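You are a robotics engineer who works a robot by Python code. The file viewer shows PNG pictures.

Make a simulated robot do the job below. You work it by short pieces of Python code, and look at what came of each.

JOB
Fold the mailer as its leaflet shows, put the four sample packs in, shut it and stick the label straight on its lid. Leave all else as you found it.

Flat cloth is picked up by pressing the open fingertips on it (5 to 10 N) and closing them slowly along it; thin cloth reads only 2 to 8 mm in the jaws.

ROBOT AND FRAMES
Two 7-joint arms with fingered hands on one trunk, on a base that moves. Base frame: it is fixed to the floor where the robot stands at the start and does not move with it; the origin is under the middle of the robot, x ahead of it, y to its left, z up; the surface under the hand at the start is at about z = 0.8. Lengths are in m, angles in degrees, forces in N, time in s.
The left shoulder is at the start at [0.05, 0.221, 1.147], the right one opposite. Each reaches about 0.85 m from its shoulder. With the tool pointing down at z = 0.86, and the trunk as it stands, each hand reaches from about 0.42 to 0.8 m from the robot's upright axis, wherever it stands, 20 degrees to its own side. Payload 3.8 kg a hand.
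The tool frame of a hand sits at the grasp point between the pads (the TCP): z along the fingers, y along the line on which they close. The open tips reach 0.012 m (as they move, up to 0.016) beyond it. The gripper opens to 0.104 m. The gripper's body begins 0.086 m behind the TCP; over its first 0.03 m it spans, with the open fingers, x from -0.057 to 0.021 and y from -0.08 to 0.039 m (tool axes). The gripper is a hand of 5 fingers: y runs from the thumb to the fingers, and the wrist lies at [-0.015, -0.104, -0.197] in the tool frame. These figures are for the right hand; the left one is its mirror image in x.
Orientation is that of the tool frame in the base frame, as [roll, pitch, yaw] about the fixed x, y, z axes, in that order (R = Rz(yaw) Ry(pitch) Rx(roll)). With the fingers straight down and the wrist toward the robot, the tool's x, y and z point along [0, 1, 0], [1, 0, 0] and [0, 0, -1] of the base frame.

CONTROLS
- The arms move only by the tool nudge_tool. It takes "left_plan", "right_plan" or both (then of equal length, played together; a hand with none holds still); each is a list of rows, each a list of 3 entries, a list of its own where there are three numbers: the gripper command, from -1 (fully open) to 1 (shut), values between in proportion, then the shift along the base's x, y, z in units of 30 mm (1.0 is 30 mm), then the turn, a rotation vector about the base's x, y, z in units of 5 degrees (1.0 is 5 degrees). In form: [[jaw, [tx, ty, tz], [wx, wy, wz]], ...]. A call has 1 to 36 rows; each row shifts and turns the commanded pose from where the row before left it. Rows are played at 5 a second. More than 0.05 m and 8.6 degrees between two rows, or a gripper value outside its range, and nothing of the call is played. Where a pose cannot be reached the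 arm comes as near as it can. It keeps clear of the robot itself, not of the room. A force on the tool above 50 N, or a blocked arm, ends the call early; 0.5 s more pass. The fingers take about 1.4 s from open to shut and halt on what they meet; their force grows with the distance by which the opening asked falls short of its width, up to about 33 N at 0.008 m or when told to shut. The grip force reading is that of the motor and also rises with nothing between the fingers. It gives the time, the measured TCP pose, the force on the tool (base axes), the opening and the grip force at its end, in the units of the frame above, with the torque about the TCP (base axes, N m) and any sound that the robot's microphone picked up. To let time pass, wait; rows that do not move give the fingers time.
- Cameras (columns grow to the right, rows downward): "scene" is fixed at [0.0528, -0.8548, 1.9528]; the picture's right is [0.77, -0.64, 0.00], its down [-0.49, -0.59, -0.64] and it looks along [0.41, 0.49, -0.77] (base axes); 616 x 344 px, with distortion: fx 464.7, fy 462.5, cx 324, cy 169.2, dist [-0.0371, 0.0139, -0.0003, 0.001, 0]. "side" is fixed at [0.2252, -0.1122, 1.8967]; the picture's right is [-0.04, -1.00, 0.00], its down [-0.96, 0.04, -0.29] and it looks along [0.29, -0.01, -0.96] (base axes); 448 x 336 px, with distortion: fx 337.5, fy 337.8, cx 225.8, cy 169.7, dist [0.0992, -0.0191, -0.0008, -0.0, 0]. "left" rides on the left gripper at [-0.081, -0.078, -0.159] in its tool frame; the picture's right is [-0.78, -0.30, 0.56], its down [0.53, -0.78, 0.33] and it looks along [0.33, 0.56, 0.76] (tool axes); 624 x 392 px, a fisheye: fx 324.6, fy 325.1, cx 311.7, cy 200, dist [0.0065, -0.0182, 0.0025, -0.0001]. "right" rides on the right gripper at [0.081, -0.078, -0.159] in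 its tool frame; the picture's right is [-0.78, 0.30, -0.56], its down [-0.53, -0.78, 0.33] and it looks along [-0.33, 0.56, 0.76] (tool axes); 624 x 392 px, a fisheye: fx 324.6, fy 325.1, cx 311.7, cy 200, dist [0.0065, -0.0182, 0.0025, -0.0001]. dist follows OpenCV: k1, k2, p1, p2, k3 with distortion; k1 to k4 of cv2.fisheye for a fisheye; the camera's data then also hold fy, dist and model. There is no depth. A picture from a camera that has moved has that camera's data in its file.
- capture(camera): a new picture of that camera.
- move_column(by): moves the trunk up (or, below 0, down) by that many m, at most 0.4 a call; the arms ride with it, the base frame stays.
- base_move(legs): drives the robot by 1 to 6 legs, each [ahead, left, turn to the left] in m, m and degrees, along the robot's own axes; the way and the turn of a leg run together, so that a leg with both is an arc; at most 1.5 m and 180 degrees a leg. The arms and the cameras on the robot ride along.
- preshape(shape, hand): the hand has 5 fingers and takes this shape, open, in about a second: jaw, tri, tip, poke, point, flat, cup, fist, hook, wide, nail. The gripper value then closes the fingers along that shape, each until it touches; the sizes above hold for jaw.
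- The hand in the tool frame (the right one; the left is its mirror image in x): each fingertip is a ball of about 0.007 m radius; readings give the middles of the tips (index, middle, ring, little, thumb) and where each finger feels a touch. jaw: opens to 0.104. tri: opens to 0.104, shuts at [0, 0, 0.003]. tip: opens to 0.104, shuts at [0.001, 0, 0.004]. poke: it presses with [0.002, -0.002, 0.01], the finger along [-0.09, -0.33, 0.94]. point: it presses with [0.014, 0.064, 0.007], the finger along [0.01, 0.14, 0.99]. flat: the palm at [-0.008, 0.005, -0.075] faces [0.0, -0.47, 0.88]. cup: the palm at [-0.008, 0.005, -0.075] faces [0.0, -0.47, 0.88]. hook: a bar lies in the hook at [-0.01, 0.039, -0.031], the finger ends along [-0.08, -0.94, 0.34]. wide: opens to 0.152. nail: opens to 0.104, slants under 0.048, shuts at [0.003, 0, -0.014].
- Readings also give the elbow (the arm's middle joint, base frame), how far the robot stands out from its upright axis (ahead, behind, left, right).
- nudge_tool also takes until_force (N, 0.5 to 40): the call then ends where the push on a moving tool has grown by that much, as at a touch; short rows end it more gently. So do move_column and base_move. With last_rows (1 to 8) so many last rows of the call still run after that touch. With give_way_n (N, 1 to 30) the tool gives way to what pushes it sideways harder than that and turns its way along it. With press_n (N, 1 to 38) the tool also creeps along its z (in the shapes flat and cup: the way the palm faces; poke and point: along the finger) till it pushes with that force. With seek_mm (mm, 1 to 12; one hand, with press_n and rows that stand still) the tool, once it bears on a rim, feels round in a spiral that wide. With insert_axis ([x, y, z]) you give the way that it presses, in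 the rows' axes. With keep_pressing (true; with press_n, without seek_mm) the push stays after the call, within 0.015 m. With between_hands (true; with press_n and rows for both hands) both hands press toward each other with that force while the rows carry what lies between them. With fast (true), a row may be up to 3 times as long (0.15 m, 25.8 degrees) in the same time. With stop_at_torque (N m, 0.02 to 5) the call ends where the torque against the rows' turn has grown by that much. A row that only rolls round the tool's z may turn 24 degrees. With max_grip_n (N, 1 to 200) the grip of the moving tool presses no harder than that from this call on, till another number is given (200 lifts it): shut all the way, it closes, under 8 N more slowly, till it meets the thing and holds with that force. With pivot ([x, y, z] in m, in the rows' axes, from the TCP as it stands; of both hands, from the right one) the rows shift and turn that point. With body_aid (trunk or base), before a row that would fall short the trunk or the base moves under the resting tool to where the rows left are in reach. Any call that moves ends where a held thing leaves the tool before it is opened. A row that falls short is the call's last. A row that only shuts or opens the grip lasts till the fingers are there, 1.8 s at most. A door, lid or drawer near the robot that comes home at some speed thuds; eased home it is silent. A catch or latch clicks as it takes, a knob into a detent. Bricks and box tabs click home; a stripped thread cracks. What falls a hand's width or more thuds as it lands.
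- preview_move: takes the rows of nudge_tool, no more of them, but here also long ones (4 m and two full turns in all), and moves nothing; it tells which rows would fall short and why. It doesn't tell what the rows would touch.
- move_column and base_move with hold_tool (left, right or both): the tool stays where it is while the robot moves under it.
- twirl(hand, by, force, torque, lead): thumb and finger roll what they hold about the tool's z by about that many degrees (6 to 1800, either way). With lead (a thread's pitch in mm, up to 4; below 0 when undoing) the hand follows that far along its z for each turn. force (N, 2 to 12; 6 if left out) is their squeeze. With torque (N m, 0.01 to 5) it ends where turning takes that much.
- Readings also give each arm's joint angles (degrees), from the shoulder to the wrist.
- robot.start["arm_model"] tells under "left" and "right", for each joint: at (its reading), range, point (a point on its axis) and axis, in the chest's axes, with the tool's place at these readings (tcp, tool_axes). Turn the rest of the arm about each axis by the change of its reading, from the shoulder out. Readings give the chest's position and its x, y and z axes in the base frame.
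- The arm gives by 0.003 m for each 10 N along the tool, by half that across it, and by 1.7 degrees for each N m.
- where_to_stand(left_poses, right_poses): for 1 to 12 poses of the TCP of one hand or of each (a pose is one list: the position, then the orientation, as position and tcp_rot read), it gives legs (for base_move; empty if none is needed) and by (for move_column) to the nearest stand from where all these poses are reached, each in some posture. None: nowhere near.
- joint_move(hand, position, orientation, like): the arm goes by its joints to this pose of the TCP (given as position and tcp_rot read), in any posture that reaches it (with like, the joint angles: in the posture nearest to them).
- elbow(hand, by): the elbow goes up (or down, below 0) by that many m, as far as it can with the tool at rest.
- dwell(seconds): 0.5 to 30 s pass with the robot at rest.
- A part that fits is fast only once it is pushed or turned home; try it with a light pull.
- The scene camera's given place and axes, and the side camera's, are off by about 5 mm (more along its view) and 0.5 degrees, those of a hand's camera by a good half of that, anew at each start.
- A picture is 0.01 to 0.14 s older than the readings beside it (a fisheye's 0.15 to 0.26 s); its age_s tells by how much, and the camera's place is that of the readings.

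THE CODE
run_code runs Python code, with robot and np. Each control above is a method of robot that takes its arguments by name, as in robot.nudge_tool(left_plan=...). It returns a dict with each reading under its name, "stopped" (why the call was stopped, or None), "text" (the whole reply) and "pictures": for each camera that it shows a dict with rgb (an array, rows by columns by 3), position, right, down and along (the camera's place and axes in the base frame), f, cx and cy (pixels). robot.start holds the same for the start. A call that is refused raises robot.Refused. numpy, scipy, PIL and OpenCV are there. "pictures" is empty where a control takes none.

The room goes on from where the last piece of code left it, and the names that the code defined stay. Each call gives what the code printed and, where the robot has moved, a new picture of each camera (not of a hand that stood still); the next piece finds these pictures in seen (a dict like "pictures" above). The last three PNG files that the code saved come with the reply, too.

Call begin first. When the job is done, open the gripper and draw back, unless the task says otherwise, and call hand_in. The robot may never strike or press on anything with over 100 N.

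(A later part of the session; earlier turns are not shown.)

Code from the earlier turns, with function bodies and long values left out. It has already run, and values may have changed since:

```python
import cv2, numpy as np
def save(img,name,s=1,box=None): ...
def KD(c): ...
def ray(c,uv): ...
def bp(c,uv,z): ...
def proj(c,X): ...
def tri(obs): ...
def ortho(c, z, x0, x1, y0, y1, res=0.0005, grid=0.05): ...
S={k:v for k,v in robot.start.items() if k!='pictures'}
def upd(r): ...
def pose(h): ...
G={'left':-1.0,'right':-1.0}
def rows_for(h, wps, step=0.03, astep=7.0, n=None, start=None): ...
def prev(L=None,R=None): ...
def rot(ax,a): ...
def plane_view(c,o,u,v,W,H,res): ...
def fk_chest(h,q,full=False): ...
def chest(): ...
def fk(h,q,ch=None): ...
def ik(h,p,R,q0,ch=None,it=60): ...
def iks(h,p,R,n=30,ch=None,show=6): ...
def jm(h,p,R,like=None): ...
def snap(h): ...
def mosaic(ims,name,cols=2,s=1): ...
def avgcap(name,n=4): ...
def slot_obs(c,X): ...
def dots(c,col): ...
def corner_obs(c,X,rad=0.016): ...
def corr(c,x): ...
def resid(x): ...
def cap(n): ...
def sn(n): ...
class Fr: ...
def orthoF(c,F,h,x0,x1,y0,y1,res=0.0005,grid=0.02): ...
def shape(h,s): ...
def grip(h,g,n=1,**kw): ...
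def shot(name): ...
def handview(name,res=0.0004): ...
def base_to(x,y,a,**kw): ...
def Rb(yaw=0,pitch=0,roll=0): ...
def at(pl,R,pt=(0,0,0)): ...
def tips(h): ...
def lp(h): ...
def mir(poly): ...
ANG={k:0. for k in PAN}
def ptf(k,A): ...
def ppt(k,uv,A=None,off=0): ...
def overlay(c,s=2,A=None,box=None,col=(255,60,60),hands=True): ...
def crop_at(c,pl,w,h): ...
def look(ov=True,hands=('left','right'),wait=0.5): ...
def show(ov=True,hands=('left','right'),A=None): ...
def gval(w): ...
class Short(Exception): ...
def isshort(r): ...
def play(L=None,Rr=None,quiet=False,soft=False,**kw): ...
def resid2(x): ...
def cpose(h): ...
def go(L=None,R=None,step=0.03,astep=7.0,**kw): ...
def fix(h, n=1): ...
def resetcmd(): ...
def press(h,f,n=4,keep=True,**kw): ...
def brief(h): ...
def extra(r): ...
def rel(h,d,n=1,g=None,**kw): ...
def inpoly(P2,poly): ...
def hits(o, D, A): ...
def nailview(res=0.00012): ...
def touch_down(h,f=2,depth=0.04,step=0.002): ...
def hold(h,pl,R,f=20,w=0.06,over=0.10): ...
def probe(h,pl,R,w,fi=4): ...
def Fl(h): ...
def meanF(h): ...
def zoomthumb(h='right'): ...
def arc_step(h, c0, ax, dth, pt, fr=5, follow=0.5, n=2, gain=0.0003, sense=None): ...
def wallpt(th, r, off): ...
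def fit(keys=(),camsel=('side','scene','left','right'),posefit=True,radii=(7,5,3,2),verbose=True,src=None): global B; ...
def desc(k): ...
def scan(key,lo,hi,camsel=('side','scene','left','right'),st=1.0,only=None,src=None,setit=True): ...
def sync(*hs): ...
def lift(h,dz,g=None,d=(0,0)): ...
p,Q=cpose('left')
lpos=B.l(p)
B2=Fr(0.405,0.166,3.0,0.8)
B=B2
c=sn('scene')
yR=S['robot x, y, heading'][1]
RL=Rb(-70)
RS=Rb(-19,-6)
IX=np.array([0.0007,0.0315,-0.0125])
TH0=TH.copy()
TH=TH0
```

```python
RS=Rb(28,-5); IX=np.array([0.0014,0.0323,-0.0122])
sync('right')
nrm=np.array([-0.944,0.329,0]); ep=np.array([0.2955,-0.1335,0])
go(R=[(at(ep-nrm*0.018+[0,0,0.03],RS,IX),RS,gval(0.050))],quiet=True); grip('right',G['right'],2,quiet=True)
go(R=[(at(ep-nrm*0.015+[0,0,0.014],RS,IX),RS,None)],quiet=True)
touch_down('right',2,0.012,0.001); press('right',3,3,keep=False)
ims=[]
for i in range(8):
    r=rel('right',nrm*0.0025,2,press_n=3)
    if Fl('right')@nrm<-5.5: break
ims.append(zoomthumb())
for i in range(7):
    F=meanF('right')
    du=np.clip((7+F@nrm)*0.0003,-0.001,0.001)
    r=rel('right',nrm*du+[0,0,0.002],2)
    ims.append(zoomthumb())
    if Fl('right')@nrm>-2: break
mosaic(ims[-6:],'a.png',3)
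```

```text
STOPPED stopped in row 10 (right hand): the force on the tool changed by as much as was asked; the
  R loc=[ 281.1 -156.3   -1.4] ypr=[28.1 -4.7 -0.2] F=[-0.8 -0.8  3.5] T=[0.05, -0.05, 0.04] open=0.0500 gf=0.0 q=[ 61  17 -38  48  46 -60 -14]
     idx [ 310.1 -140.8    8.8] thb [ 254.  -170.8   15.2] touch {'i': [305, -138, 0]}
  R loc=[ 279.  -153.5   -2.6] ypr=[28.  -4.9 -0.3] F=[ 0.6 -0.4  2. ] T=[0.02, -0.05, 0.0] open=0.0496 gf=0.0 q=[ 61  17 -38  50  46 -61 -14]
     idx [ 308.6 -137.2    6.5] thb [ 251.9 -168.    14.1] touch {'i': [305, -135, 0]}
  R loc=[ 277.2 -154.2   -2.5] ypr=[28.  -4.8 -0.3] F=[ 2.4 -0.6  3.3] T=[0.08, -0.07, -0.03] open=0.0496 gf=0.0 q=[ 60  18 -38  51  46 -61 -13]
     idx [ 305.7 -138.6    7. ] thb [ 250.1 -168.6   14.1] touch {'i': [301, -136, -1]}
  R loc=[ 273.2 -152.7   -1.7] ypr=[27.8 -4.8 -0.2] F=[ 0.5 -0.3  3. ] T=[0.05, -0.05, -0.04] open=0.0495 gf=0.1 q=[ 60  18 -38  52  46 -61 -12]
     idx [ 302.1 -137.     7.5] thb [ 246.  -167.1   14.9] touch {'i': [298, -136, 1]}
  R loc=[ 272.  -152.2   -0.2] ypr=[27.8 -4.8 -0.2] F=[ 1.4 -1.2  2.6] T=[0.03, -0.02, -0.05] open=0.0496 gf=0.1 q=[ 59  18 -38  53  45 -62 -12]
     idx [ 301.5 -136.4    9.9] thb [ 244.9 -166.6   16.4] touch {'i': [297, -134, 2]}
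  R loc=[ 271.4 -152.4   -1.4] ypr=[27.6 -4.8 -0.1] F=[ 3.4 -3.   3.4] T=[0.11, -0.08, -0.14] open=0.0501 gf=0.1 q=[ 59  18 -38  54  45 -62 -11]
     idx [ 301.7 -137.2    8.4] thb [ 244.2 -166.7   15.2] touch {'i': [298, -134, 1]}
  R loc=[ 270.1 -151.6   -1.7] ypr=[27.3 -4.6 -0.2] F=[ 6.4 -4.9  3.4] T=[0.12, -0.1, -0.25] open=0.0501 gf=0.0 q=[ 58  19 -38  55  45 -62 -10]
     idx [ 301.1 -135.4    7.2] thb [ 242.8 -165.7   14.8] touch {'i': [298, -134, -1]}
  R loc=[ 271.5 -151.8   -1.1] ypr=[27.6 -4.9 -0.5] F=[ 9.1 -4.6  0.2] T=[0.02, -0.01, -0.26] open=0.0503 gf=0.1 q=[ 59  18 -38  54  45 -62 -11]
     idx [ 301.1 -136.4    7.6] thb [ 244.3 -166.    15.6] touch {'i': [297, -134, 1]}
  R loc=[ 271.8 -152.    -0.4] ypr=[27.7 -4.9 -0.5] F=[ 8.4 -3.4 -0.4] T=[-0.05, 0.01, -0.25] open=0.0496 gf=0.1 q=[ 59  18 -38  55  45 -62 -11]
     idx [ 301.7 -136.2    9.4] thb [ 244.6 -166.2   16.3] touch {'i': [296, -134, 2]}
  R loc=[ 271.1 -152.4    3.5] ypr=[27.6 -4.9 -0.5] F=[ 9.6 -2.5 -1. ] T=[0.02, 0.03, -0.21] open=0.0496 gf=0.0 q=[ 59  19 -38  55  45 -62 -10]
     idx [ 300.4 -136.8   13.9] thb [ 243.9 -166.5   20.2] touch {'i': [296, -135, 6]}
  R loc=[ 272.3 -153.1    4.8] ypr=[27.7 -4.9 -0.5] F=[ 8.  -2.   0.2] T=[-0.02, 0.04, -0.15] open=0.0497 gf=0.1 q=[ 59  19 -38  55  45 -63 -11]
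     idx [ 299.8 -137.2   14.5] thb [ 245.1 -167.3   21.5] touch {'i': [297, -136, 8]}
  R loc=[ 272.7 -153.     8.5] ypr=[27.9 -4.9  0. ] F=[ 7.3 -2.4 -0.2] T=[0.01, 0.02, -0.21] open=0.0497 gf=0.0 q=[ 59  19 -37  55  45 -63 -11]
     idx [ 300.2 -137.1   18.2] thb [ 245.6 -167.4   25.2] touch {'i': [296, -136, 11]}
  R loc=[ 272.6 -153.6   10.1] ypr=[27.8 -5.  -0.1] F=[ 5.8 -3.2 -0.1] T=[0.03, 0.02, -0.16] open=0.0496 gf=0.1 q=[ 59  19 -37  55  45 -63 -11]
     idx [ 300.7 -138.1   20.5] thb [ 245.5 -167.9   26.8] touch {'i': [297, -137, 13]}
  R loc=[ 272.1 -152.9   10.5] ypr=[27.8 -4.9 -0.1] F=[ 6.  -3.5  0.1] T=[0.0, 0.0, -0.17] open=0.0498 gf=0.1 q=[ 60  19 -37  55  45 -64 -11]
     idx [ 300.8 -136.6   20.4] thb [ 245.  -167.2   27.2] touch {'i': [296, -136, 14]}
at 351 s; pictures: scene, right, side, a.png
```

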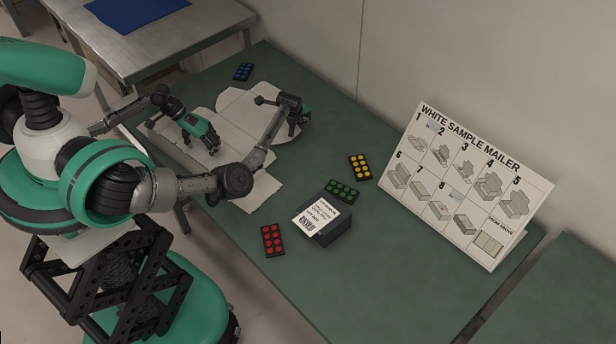

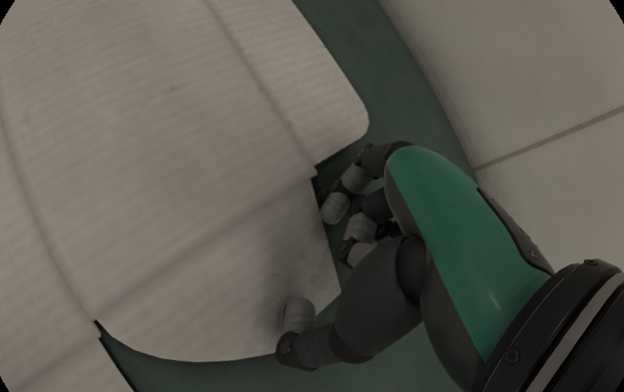

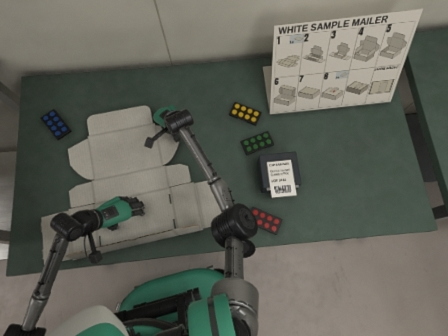

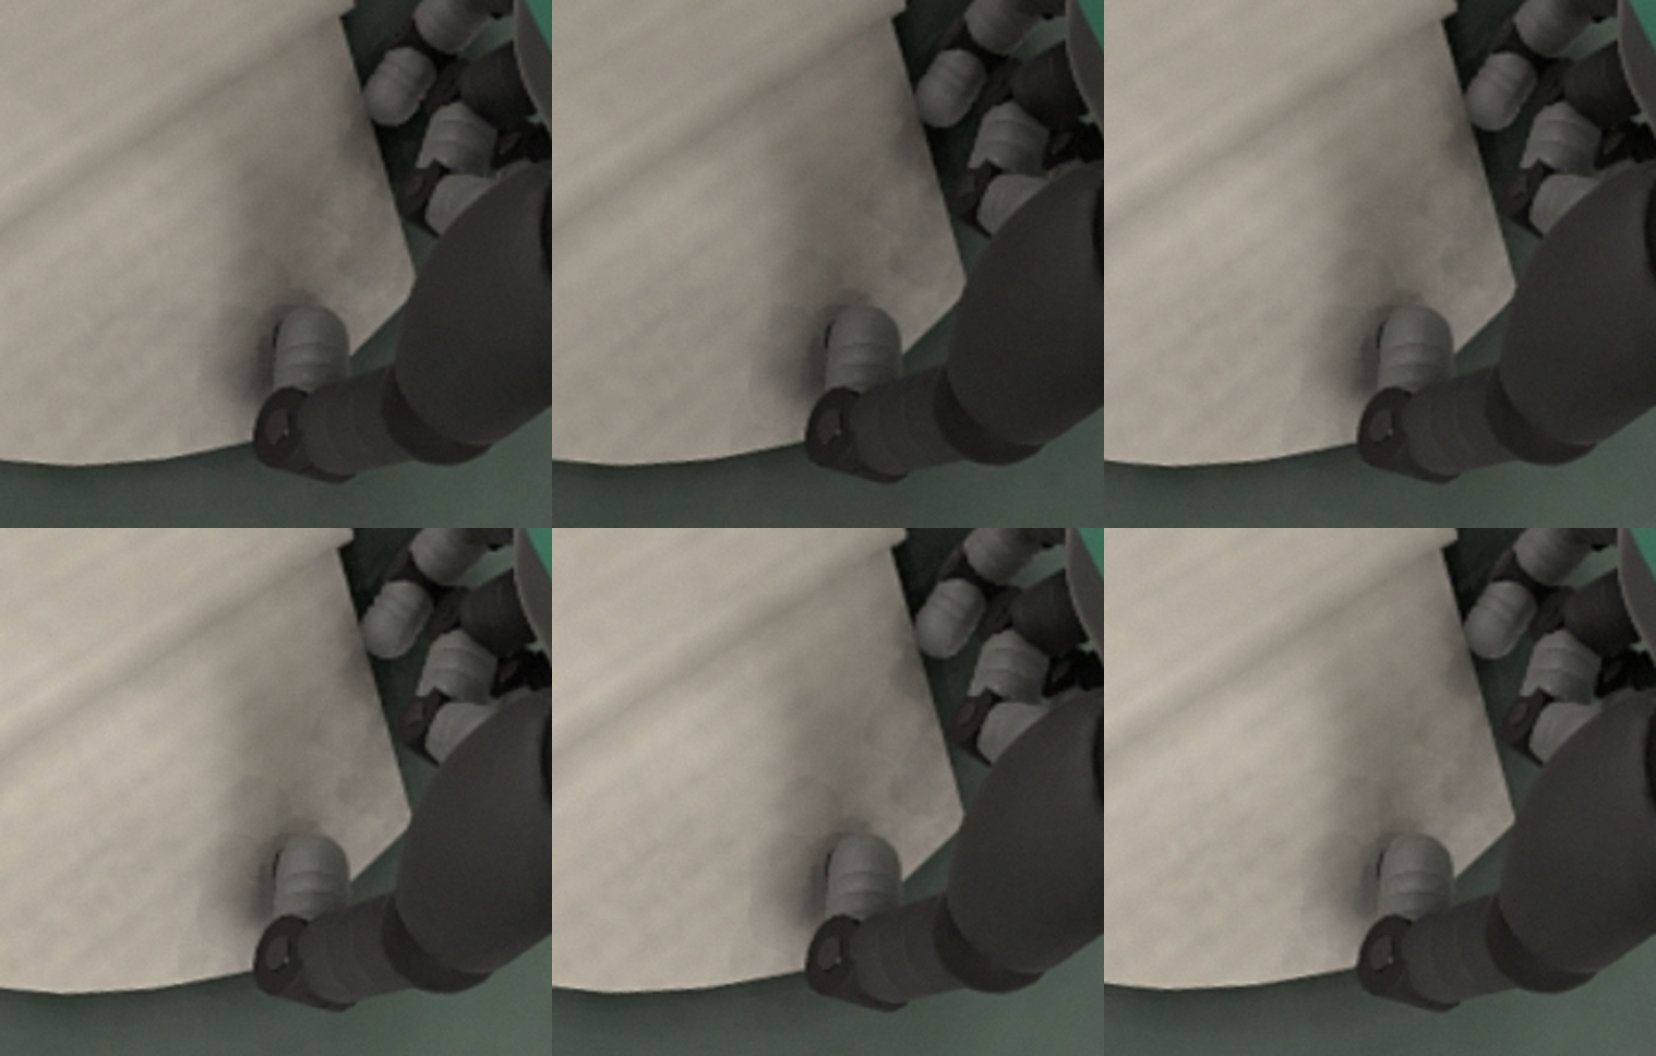

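```python
NI=IX+RS.inv().apply(B.R.apply([-0.0045,0.001,-0.0065]))
for i in range(26):
    th,a,b=arc_step('right',[0.0785,0,0.001],[0,-1,0],1.5 if i<6 else 2,NI,fr=4,follow=0.9,gain=0.00035)
    if (a<1.0 and b<0.5) or th>50: break
brief('right'); ANG['K']=th-5; ANG['lid']=10
look(); scan('K',max(0,th-20),th+5,only=['eKL','eKR']); scan('lid',-5,35); fit(['K','lid','dR']); show(hands=('right','left'))
```

```text
th 3.3 r 218.2 Fr 5.0 Ft 0.4
th 4.2 r 217.1 Fr 4.2 Ft 0.1
th 6.2 r 216.6 Fr 5.0 Ft 0.8
th 7.6 r 217.3 Fr 4.2 Ft 0.8
th 9.3 r 218.5 Fr 3.9 Ft 0.9
th 10.7 r 217.5 Fr 3.5 Ft 0.9
th 12.4 r 217.4 Fr 3.5 Ft 1.0
th 14.1 r 217.5 Fr 3.2 Ft 1.0
th 16.3 r 217.4 Fr 3.6 Ft 1.2
th 18.5 r 215.9 Fr -0.2 Ft -0.0
  R loc=[ 256.6 -150.3   67.7] ypr=[28.5  8.6 -7.3] F=[ 0.1  1.2 -0.1] T=[0.01, 0.01, -0.02] open=0.0495 gf=0.0 q=[ 49  28 -35  82  38 -59  -1]
     idx [ 281.9 -134.1   84.6] thb [ 226.2 -164.9   76.6] touch {}
scan K [(3.0, 24.5)]
scan lid [(-3.0, 62.3), (19.0, 21.4), (25.0, 20.5)]
fit n=606 med=0.21 [402.56 173.72  10.51] {'K': '1.0±0.4', 'lid': '-0.7±0.5', 'dR': '1.7±0.6'}
at 365 s; pictures: scene, right, side, a.png, b.png, c.png
```

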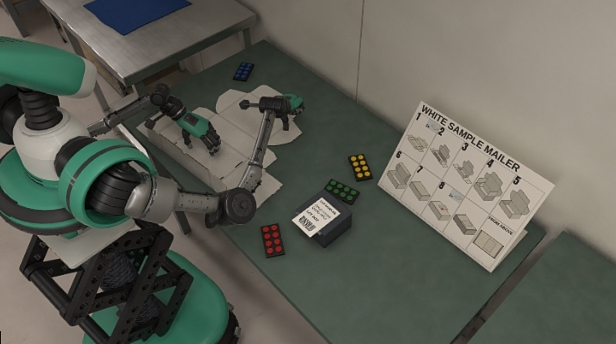

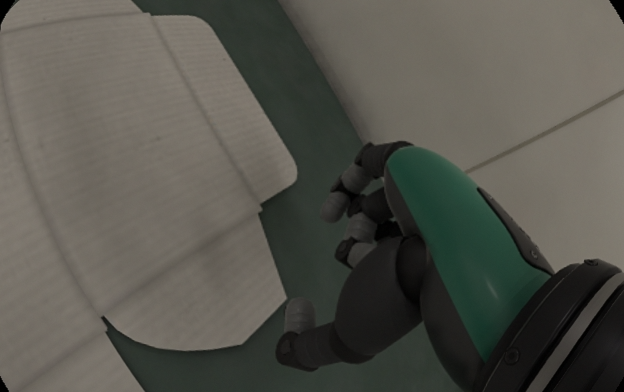

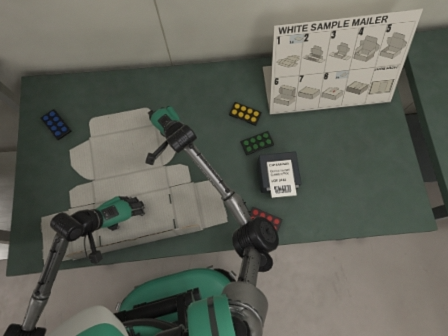

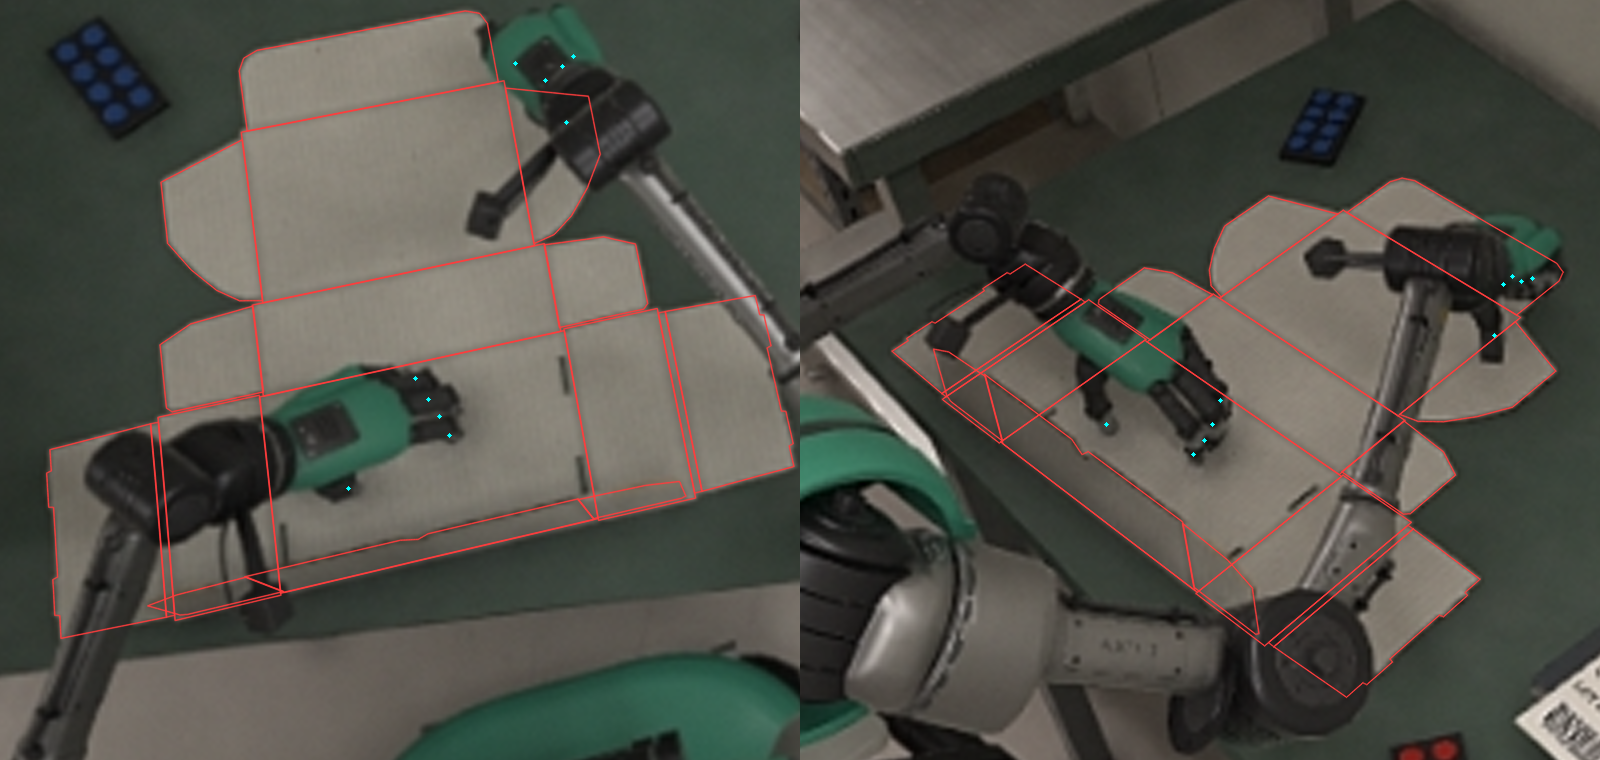

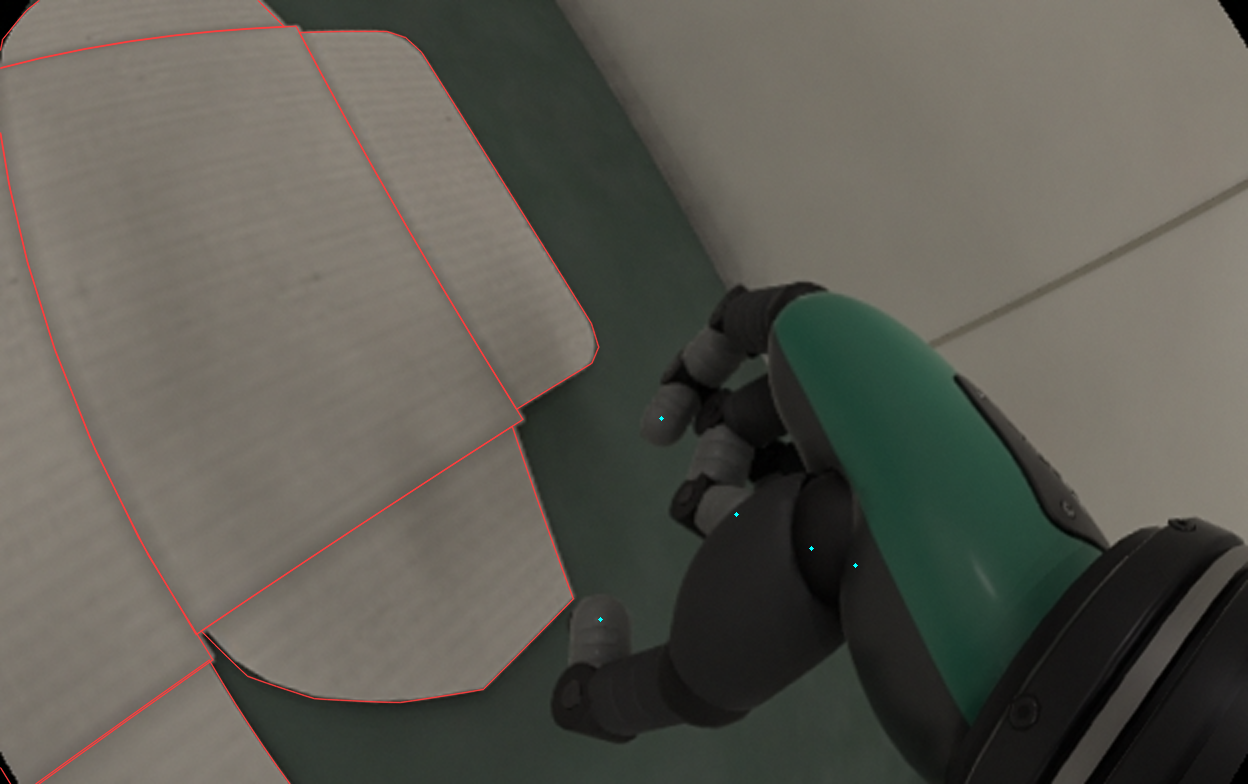

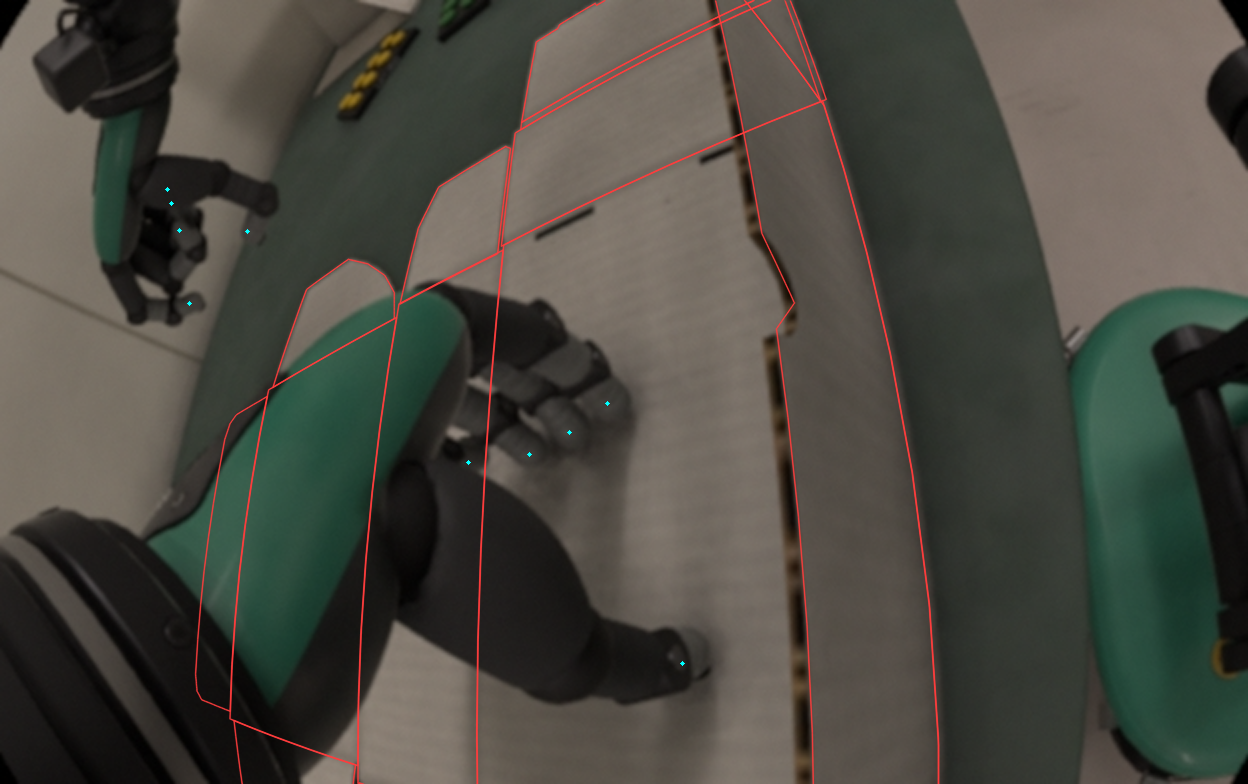

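```python
ANG.update(K=0,lid=0,dR=0)
def scoop(h,ep,nrm,RS,tip,w=0.050,fpush=6.0,back=0.013,nlift=4):
    K=h[0].upper(); ep=np.array(ep,float); nrm=np.array(nrm,float)
    go(**{K:[(at(ep-nrm*(back+0.004)+[0,0,0.03],RS,tip),RS,gval(w))]},quiet=True); grip(h,G[h],2,quiet=True); sync(h)
    go(**{K:[(at(ep-nrm*back+[0,0,0.014],RS,tip),RS,None)]},quiet=True)
    touch_down(h,2,0.012,0.001); press(h,3,3,keep=False,quiet=True)
    for i in range(9):
        r=rel(h,nrm*0.002,2,press_n=3,quiet=True)
        if Fl(h)@nrm<-fpush+0.8: break
    brief(h)
    for i in range(nlift):
        F=meanF(h); du=np.clip((fpush+F@nrm)*0.0003,-0.001,0.001)
        r=rel(h,nrm*du+[0,0,0.002],2,quiet=True)
    brief(h)
RS=Rb(28,-5)
scoop('right',[0.2965,-0.131,0],nrm,RS,IX,fpush=7)
for i in range(26):
    th,a,b=arc_step('right',[0.0785,0,0.001],[0,-1,0],1.5,NI,fr=6.5,follow=0.6,gain=0.0005)
    if (a<1.0 and b<0.5) or th>31: break
brief('right'); ANG['K']=th-5; ANG['lid']=10
look(); scan('K',max(0,th-25),th+5,only=['eKL','eKR']); scan('lid',-5,45); fit(['K','lid','dR']); show(hands=('right','left'))
```

```text
STOPPED stopped in row 7 (right hand): the force on the tool changed by as much as was asked; the 
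  R loc=[ 271.1 -148.7   -1.8] ypr=[27.5 -4.6 -0.3] F=[ 6.3 -2.9  3.9] T=[0.03, -0.06, -0.2] open=0.0501 gf=0.0 q=[ 58  18 -37  55  44 -62 -10]
     idx [ 301.8 -131.9    7. ] thb [ 243.8 -163.    14.7] touch {'i': [299, -131, 1]}
  R loc=[ 273.3 -148.1    2.6] ypr=[27.5 -4.8  0.1] F=[ 5.8 -1.9 -0.9] T=[0.02, 0.05, -0.12] open=0.0493 gf=0.0 q=[ 59  18 -37  54  44 -63 -11]
     idx [ 300.4 -132.6   13.5] thb [ 246.1 -162.4   19.2] touch {'i': [296, -133, 7]}
th 1.2 r 219.2 Fr 5.5 Ft 0.1
th 2.7 r 217.5 Fr 4.3 Ft 0.6
th 4.8 r 217.4 Fr 4.2 Ft 0.6
th 6.1 r 215.9 Fr 7.1 Ft 0.5
th 8.0 r 216.9 Fr 6.6 Ft 0.7
th 9.2 r 217.7 Fr 7.2 Ft 0.8
th 10.6 r 215.5 Fr 7.1 Ft 0.4
th 12.3 r 216.8 Fr 6.7 Ft 1.3
th 13.9 r 216.6 Fr 5.4 Ft 1.2
th 15.0 r 216.0 Fr 6.2 Ft 0.8
th 16.5 r 216.9 Fr 6.1 Ft 1.2
th 18.3 r 216.1 Fr 5.6 Ft 1.3
th 19.7 r 215.1 Fr 6.5 Ft 1.1
th 21.4 r 214.7 Fr 7.6 Ft 1.2
th 23.0 r 216.0 Fr 6.1 Ft 1.3
th 24.5 r 215.3 Fr 4.6 Ft 1.6
th 26.0 r 215.4 Fr 5.0 Ft 1.0
th 27.3 r 214.2 Fr 4.5 Ft 1.6
th 29.0 r 212.9 Fr 5.1 Ft 1.5
th 30.6 r 211.3 Fr 5.2 Ft 1.2
th 32.2 r 211.2 Fr 5.3 Ft 1.4
  R loc=[ 231.6 -149.1  106.4] ypr=[28.3 11.6 -9.2] F=[ 3.9 -1.8  2.1] T=[0.03, 0.05, -0.09] open=0.0495 gf=0.1 q=[ 46  32 -32  95  35 -63   4]
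     idx [ 253.7 -133.4  125.1] thb [ 200.6 -163.4  113.5] touch {'i': [253, -131, 117]}
scan K [(14.189051103313659, 25.6)]
scan lid [(29.0, 47.0)]
fit n=543 med=0.19 [401.73 173.3   10.1 ] {'K': '13.9±0.3', 'lid': '30.0±0.5', 'dR': '4.1±0.8'}
at 409 s; pictures: scene, right, side, a.png, b.png, c.png
```

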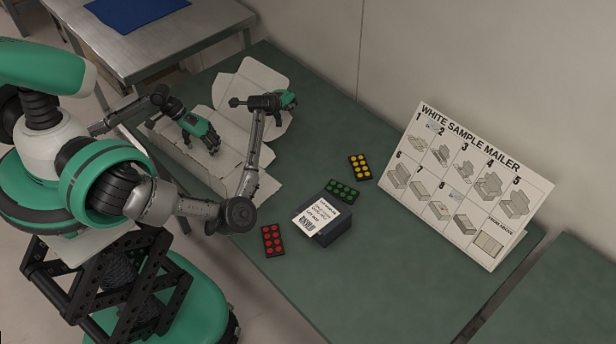

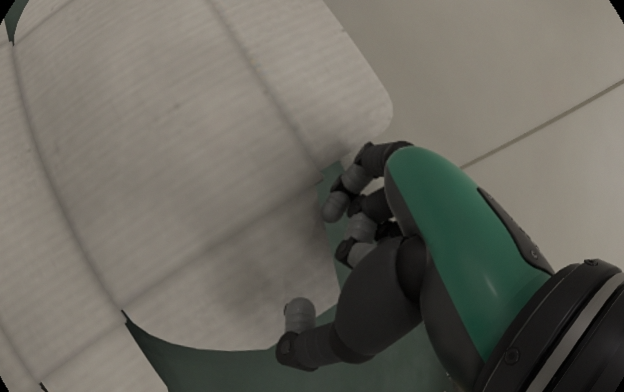

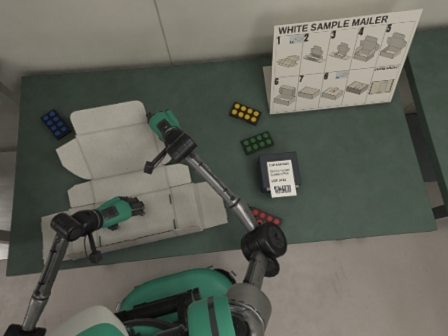

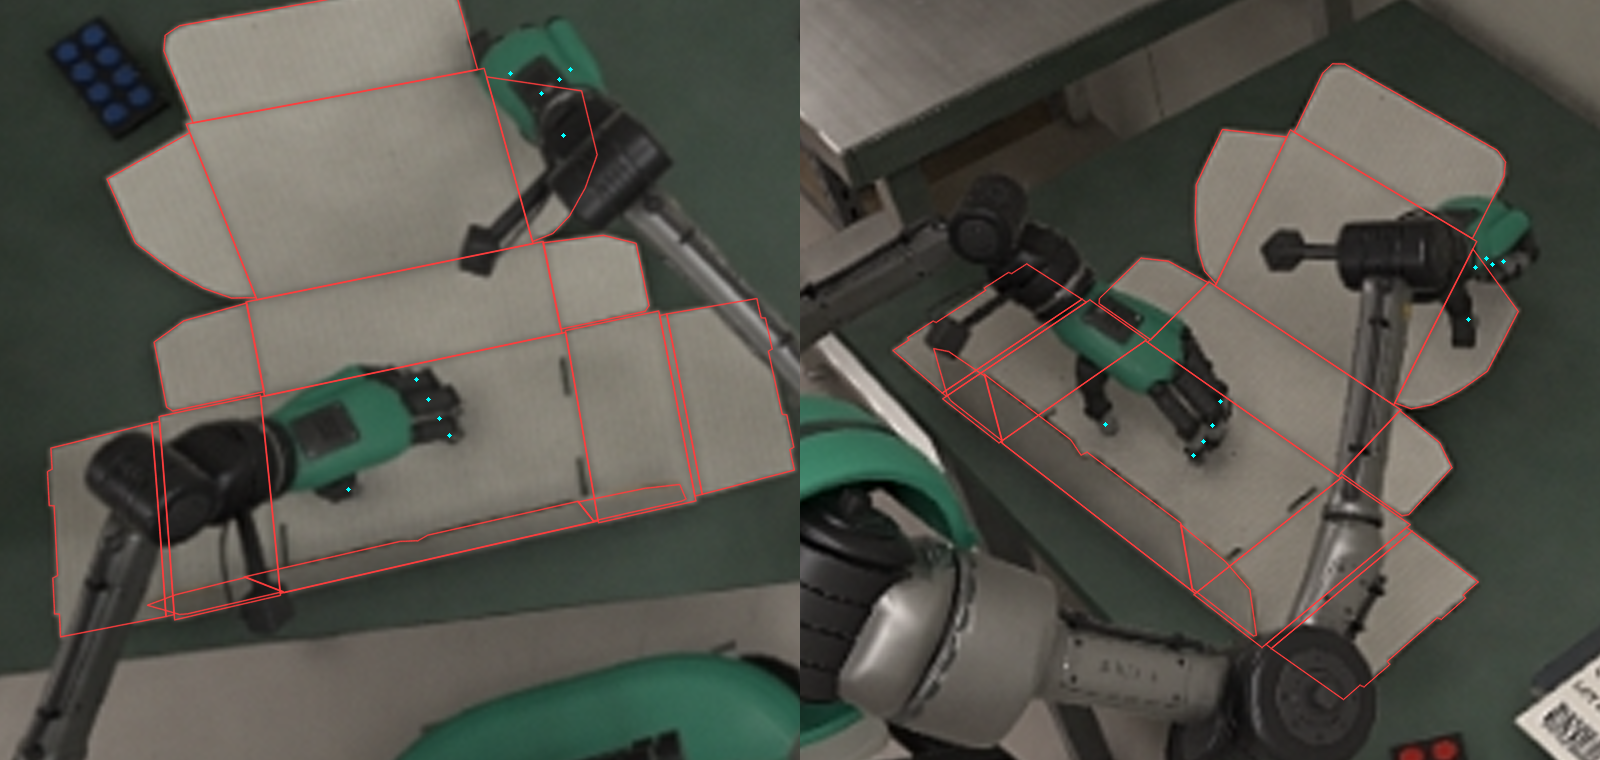

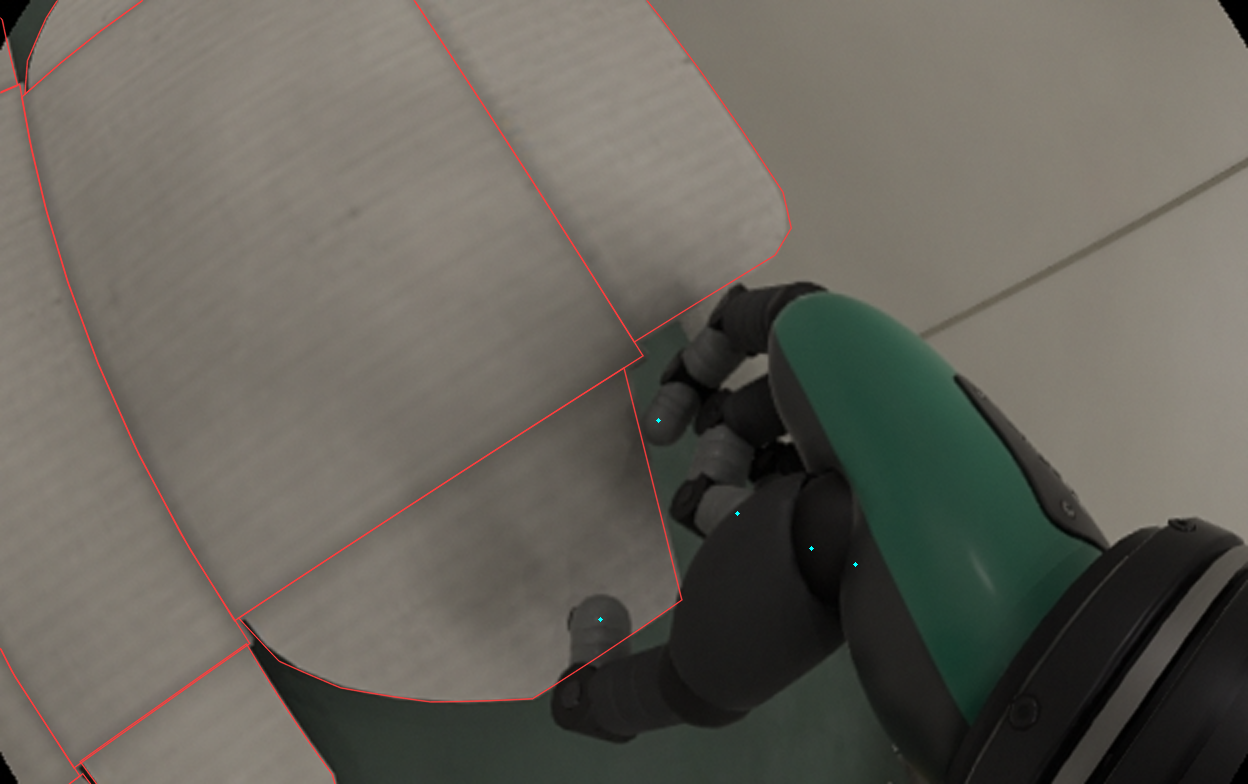

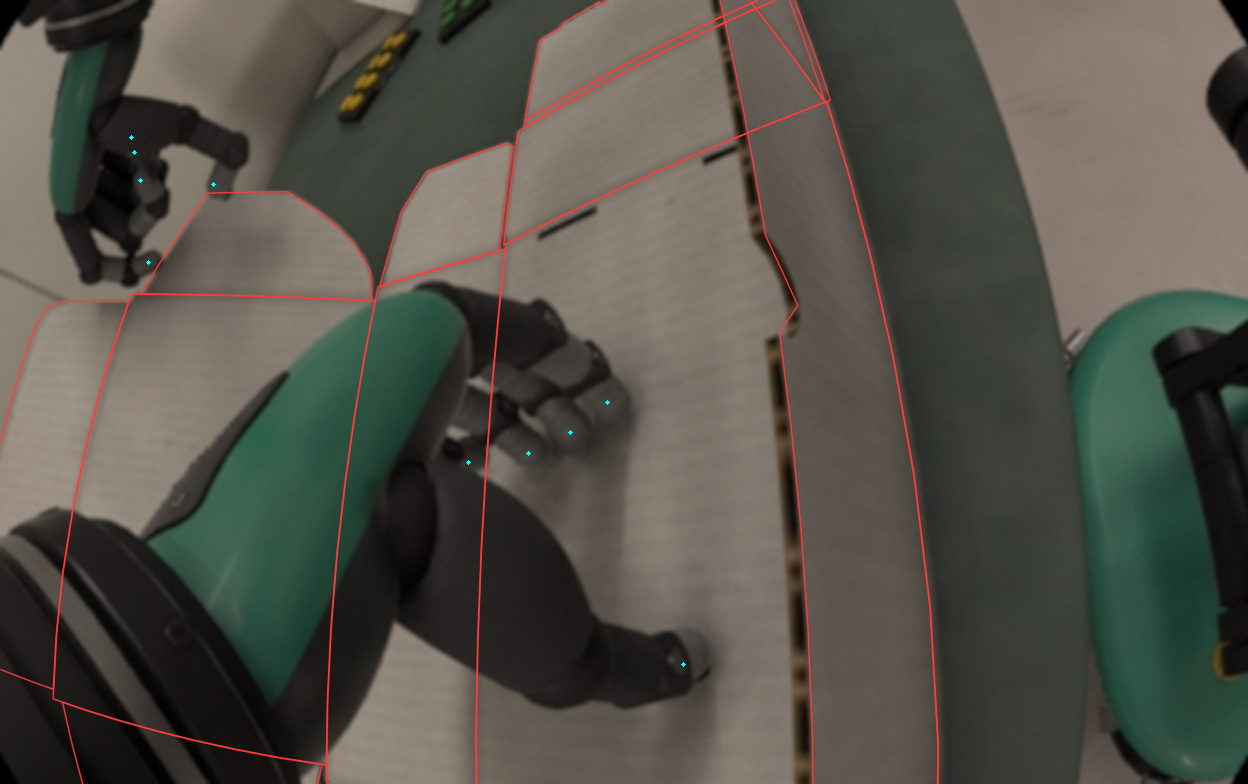

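```python
for i in range(10):
    th,a,b=arc_step('right',[0.0785,0,0.001],[0,-1,0],-3,NI,fr=3,follow=0.9,gain=0.0008)
    if b<0.3 or th<13: break
t=np.radians(th)
rel('right',[0.015*np.cos(t),-0.004,0.015*np.sin(t)+0.005],3); sync('right')
ANG.update(K=3,lid=14,dR=1)
look(); scan('lid',0,25); fit(['K','lid','dR']); show(hands=('right',))
```

```text
th 33.2 r 211.3 Fr 3.2 Ft 1.4
th 30.3 r 211.9 Fr 4.1 Ft 0.9
th 27.4 r 212.3 Fr 2.9 Ft 1.2
th 24.3 r 212.7 Fr 3.3 Ft 1.0
th 21.5 r 211.9 Fr 4.4 Ft 0.5
th 18.1 r 214.7 Fr 4.3 Ft 0.2
  R loc=[ 274.9 -148.4   61.7] ypr=[28.1 -2.7 -1.3] F=[ 0.3  0.1 -0.4] T=[-0.02, 0.02, -0.01] open=0.0497 gf=0.1 q=[ 60  21 -35  64  44 -69  -8]
     idx [ 303.8 -131.6   73.8] thb [ 247.2 -163.    77.2] touch {}
scan lid [(7.0, 62.5)]
fit n=568 med=0.21 [401.53 173.43  10.16] {'K': '1.1±0.4', 'lid': '9.9±0.6', 'dR': '1.3±0.7'}
at 420 s; pictures: scene, right, side, c.png, a.png, b.png
```

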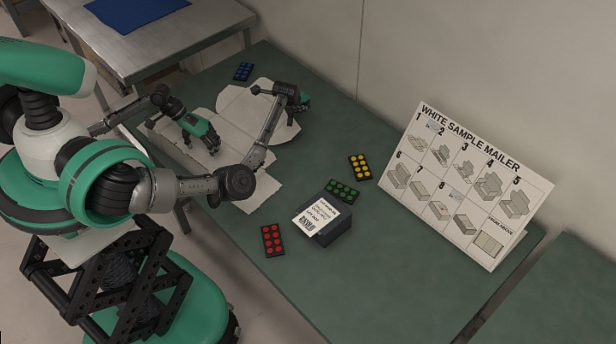

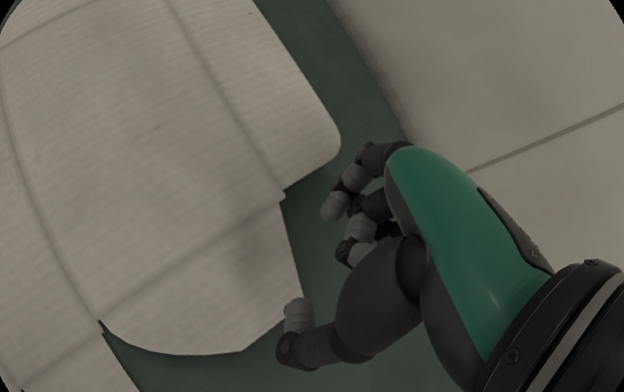

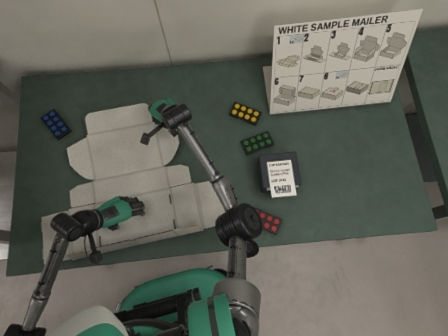

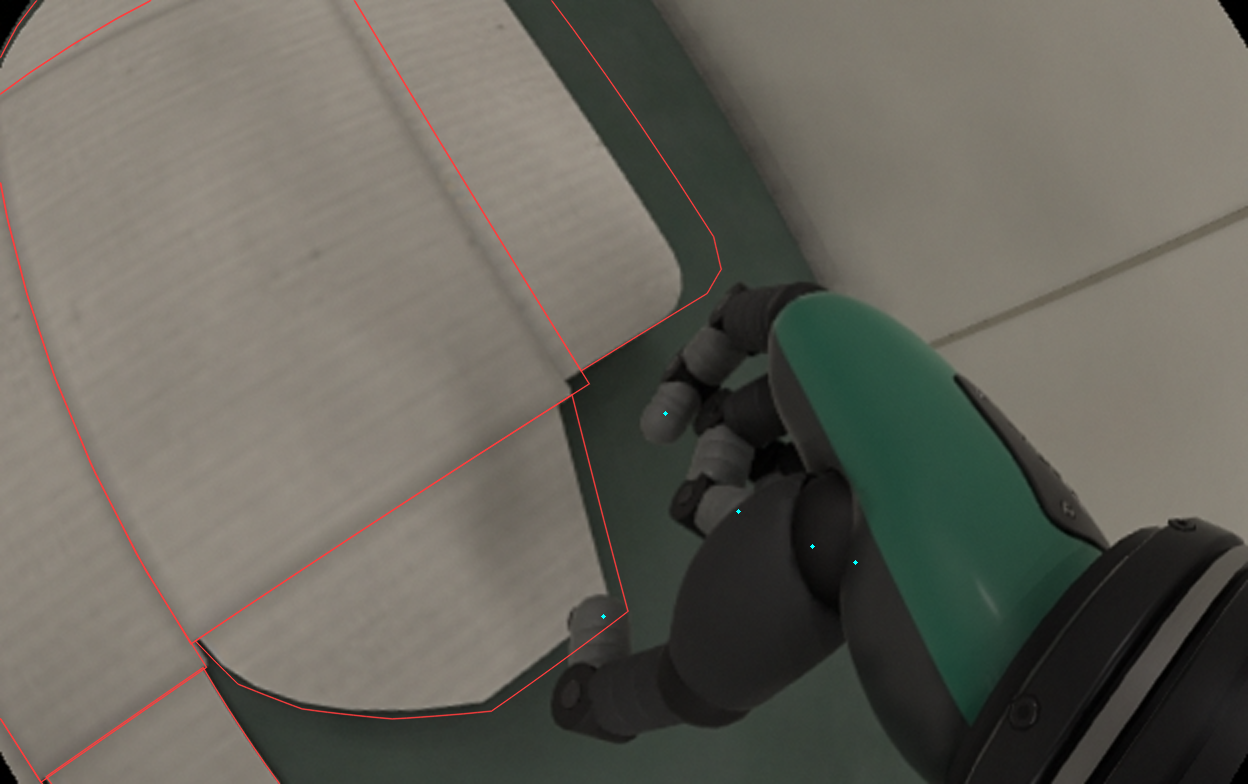

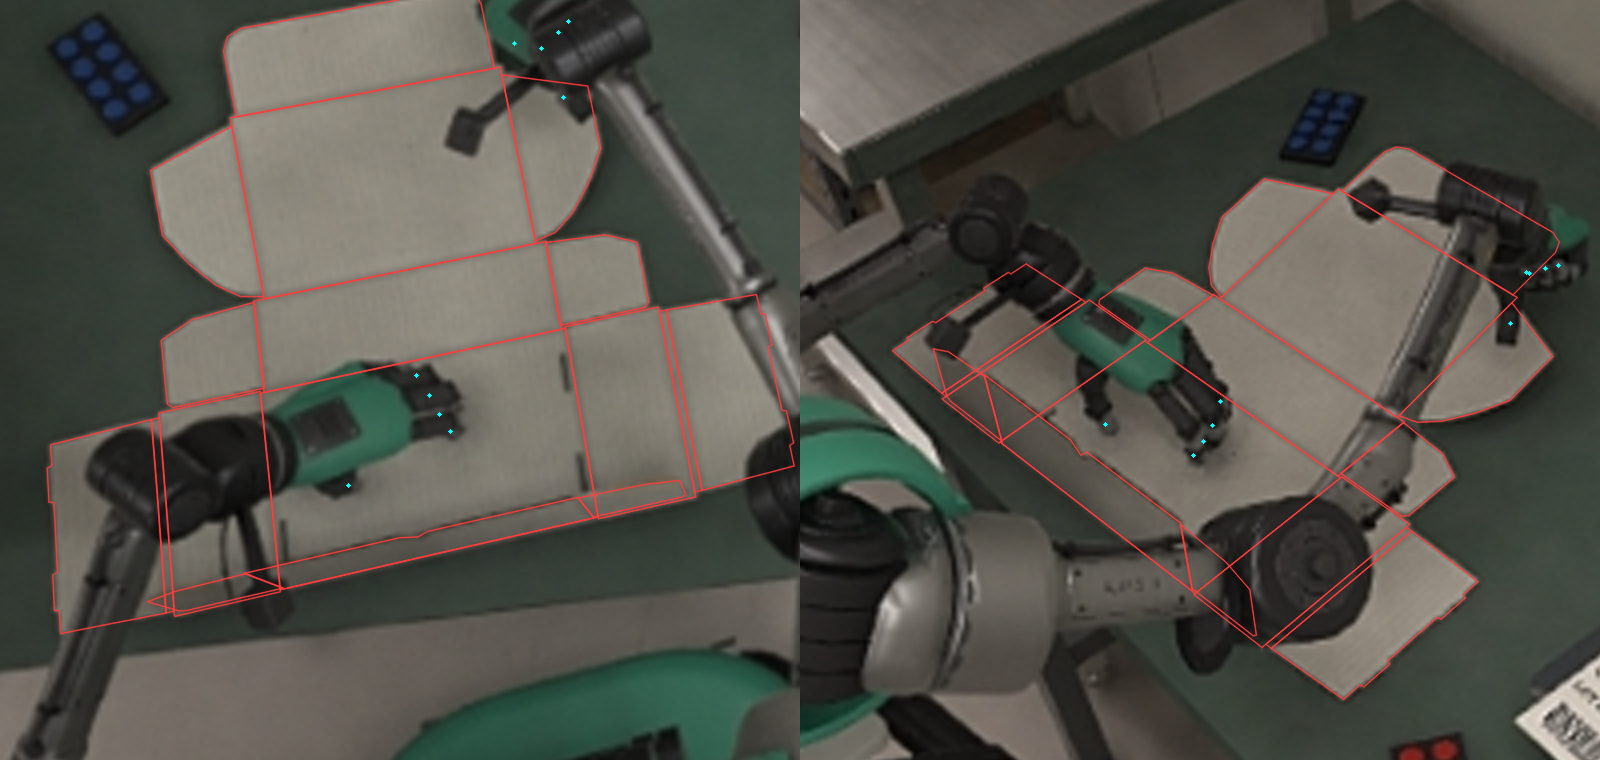

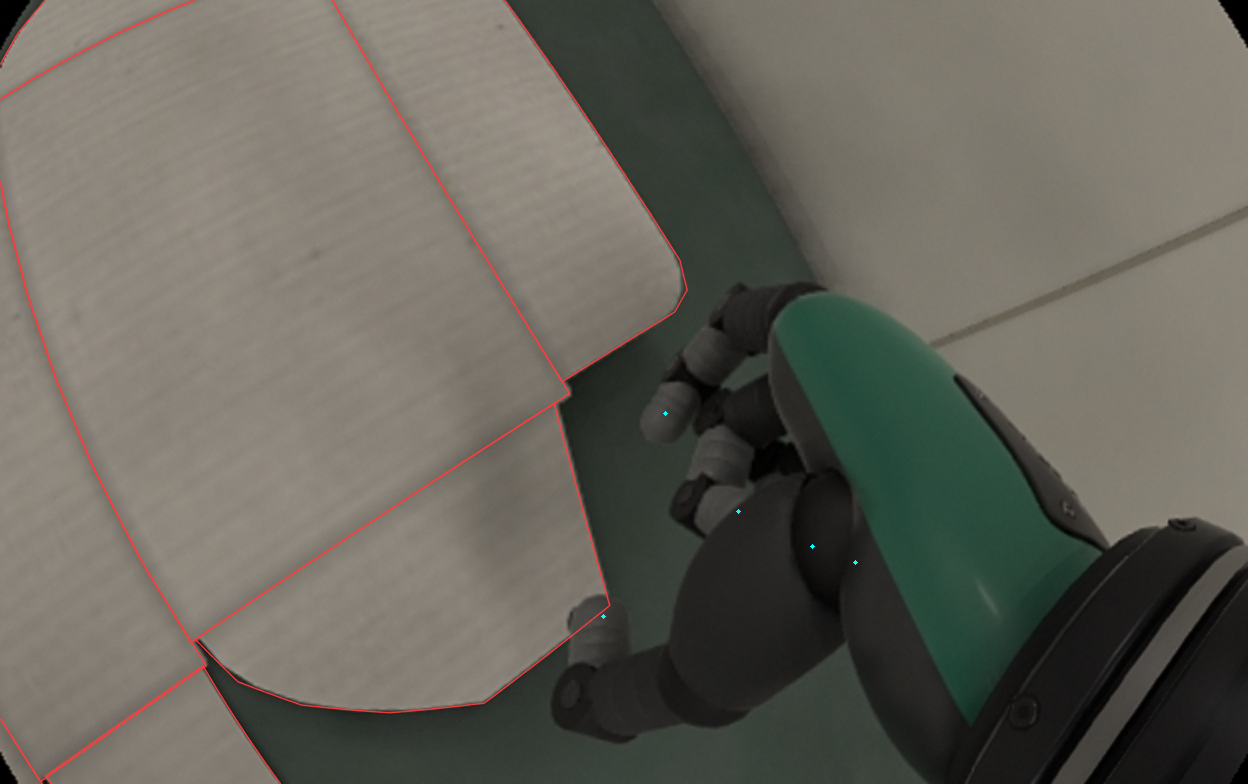

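```python
RS=Rb(-8,-14)
go(R=[(at([0.315,-0.134,0.06],RS,IX),RS,None),(at([0.312,-0.134,0.0135],RS,IX),RS,None)],step=0.012,quiet=True); fix('right')
go(R=[(at([0.282,-0.126,0.0135],RS,IX),RS,None)],step=0.006)
def kpt(th,r,v): 
    t=np.radians(th); return np.array([0.0785+r*np.cos(t),v,0.001+r*np.sin(t)])
for th,pit in ((8,-10),(14,-2),(20,6),(26,13),(32,19),(38,25)):
    Q=rot(B.R.apply([0,-1,0]),pit+14)*RS
    go(R=[(at(kpt(th,0.202,-0.126),Q,IX),Q,None,3)],quiet=True); print(th,np.round(meanF('right'),1))
brief('right')
ANG.update(K=22,lid=26)
look(); scan('K',10,40,only=['eKL','eKR']); scan('lid',0,45); fit(['K','lid','dR']); show(hands=('right',))
```

```text
R loc=[ 276.6 -128.2   10.7] ypr=[ -8.1 -14.    0.1] F=[ 0.  -0.4 -0.5] T=[0.0, -0.05, 0.01] open=0.0497 gf=0.0 q=[ 66   8 -38  44  25 -74  30]
     idx [ 311.5 -132.3   16.1] thb [ 249.2 -124.4   32. ] touch {}
  R loc=[ 249.2 -125.1   14. ] ypr=[ -8.2 -13.9   0. ] F=[ 5.4 -1.1  1.4] T=[-0.04, 0.02, 0.01] open=0.0500 gf=0.0 q=[ 60  13 -40  59  25 -79  35]
     idx [ 285.6 -130.6   16.9] thb [ 221.8 -121.2   35.3] touch {'i': [298, -131, 27], 'm': [288, -142, 28]}
8 [ 6.2 -0.7  1.7]
14 [ 4.8 -1.9  1.5]
20 [ 3.9 -2.4  0.9]
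26 [ 2.3 -1.3  0.6]
32 [-0.2 -1.5 -2. ]
38 [ 0.  -2.1 -1.6]
  R loc=[ 212.1 -123.9  103.8] ypr=[-9.  24.3  5.7] F=[-0.8 -2.2 -1.8] T=[0.05, 0.06, -0.09] open=0.0497 gf=0.0 q=[ 38  31 -40 107  -3 -68  59]
     idx [ 236.2 -127.2  127.1] thb [ 177.4 -119.9  103.3] touch {'i': [236, -131, 137], 'm': [233, -140, 138]}
scan K [(25.0, 23.9)]
scan lid [(27.0, 48.7)]
fit n=528 med=0.22 [401.57 173.1   10.16] {'K': '23.5±0.4', 'lid': '29.1±0.5', 'dR': '-2.9±1.2'}
at 435 s; pictures: scene, right, side, c.png, a.png, b.png
```

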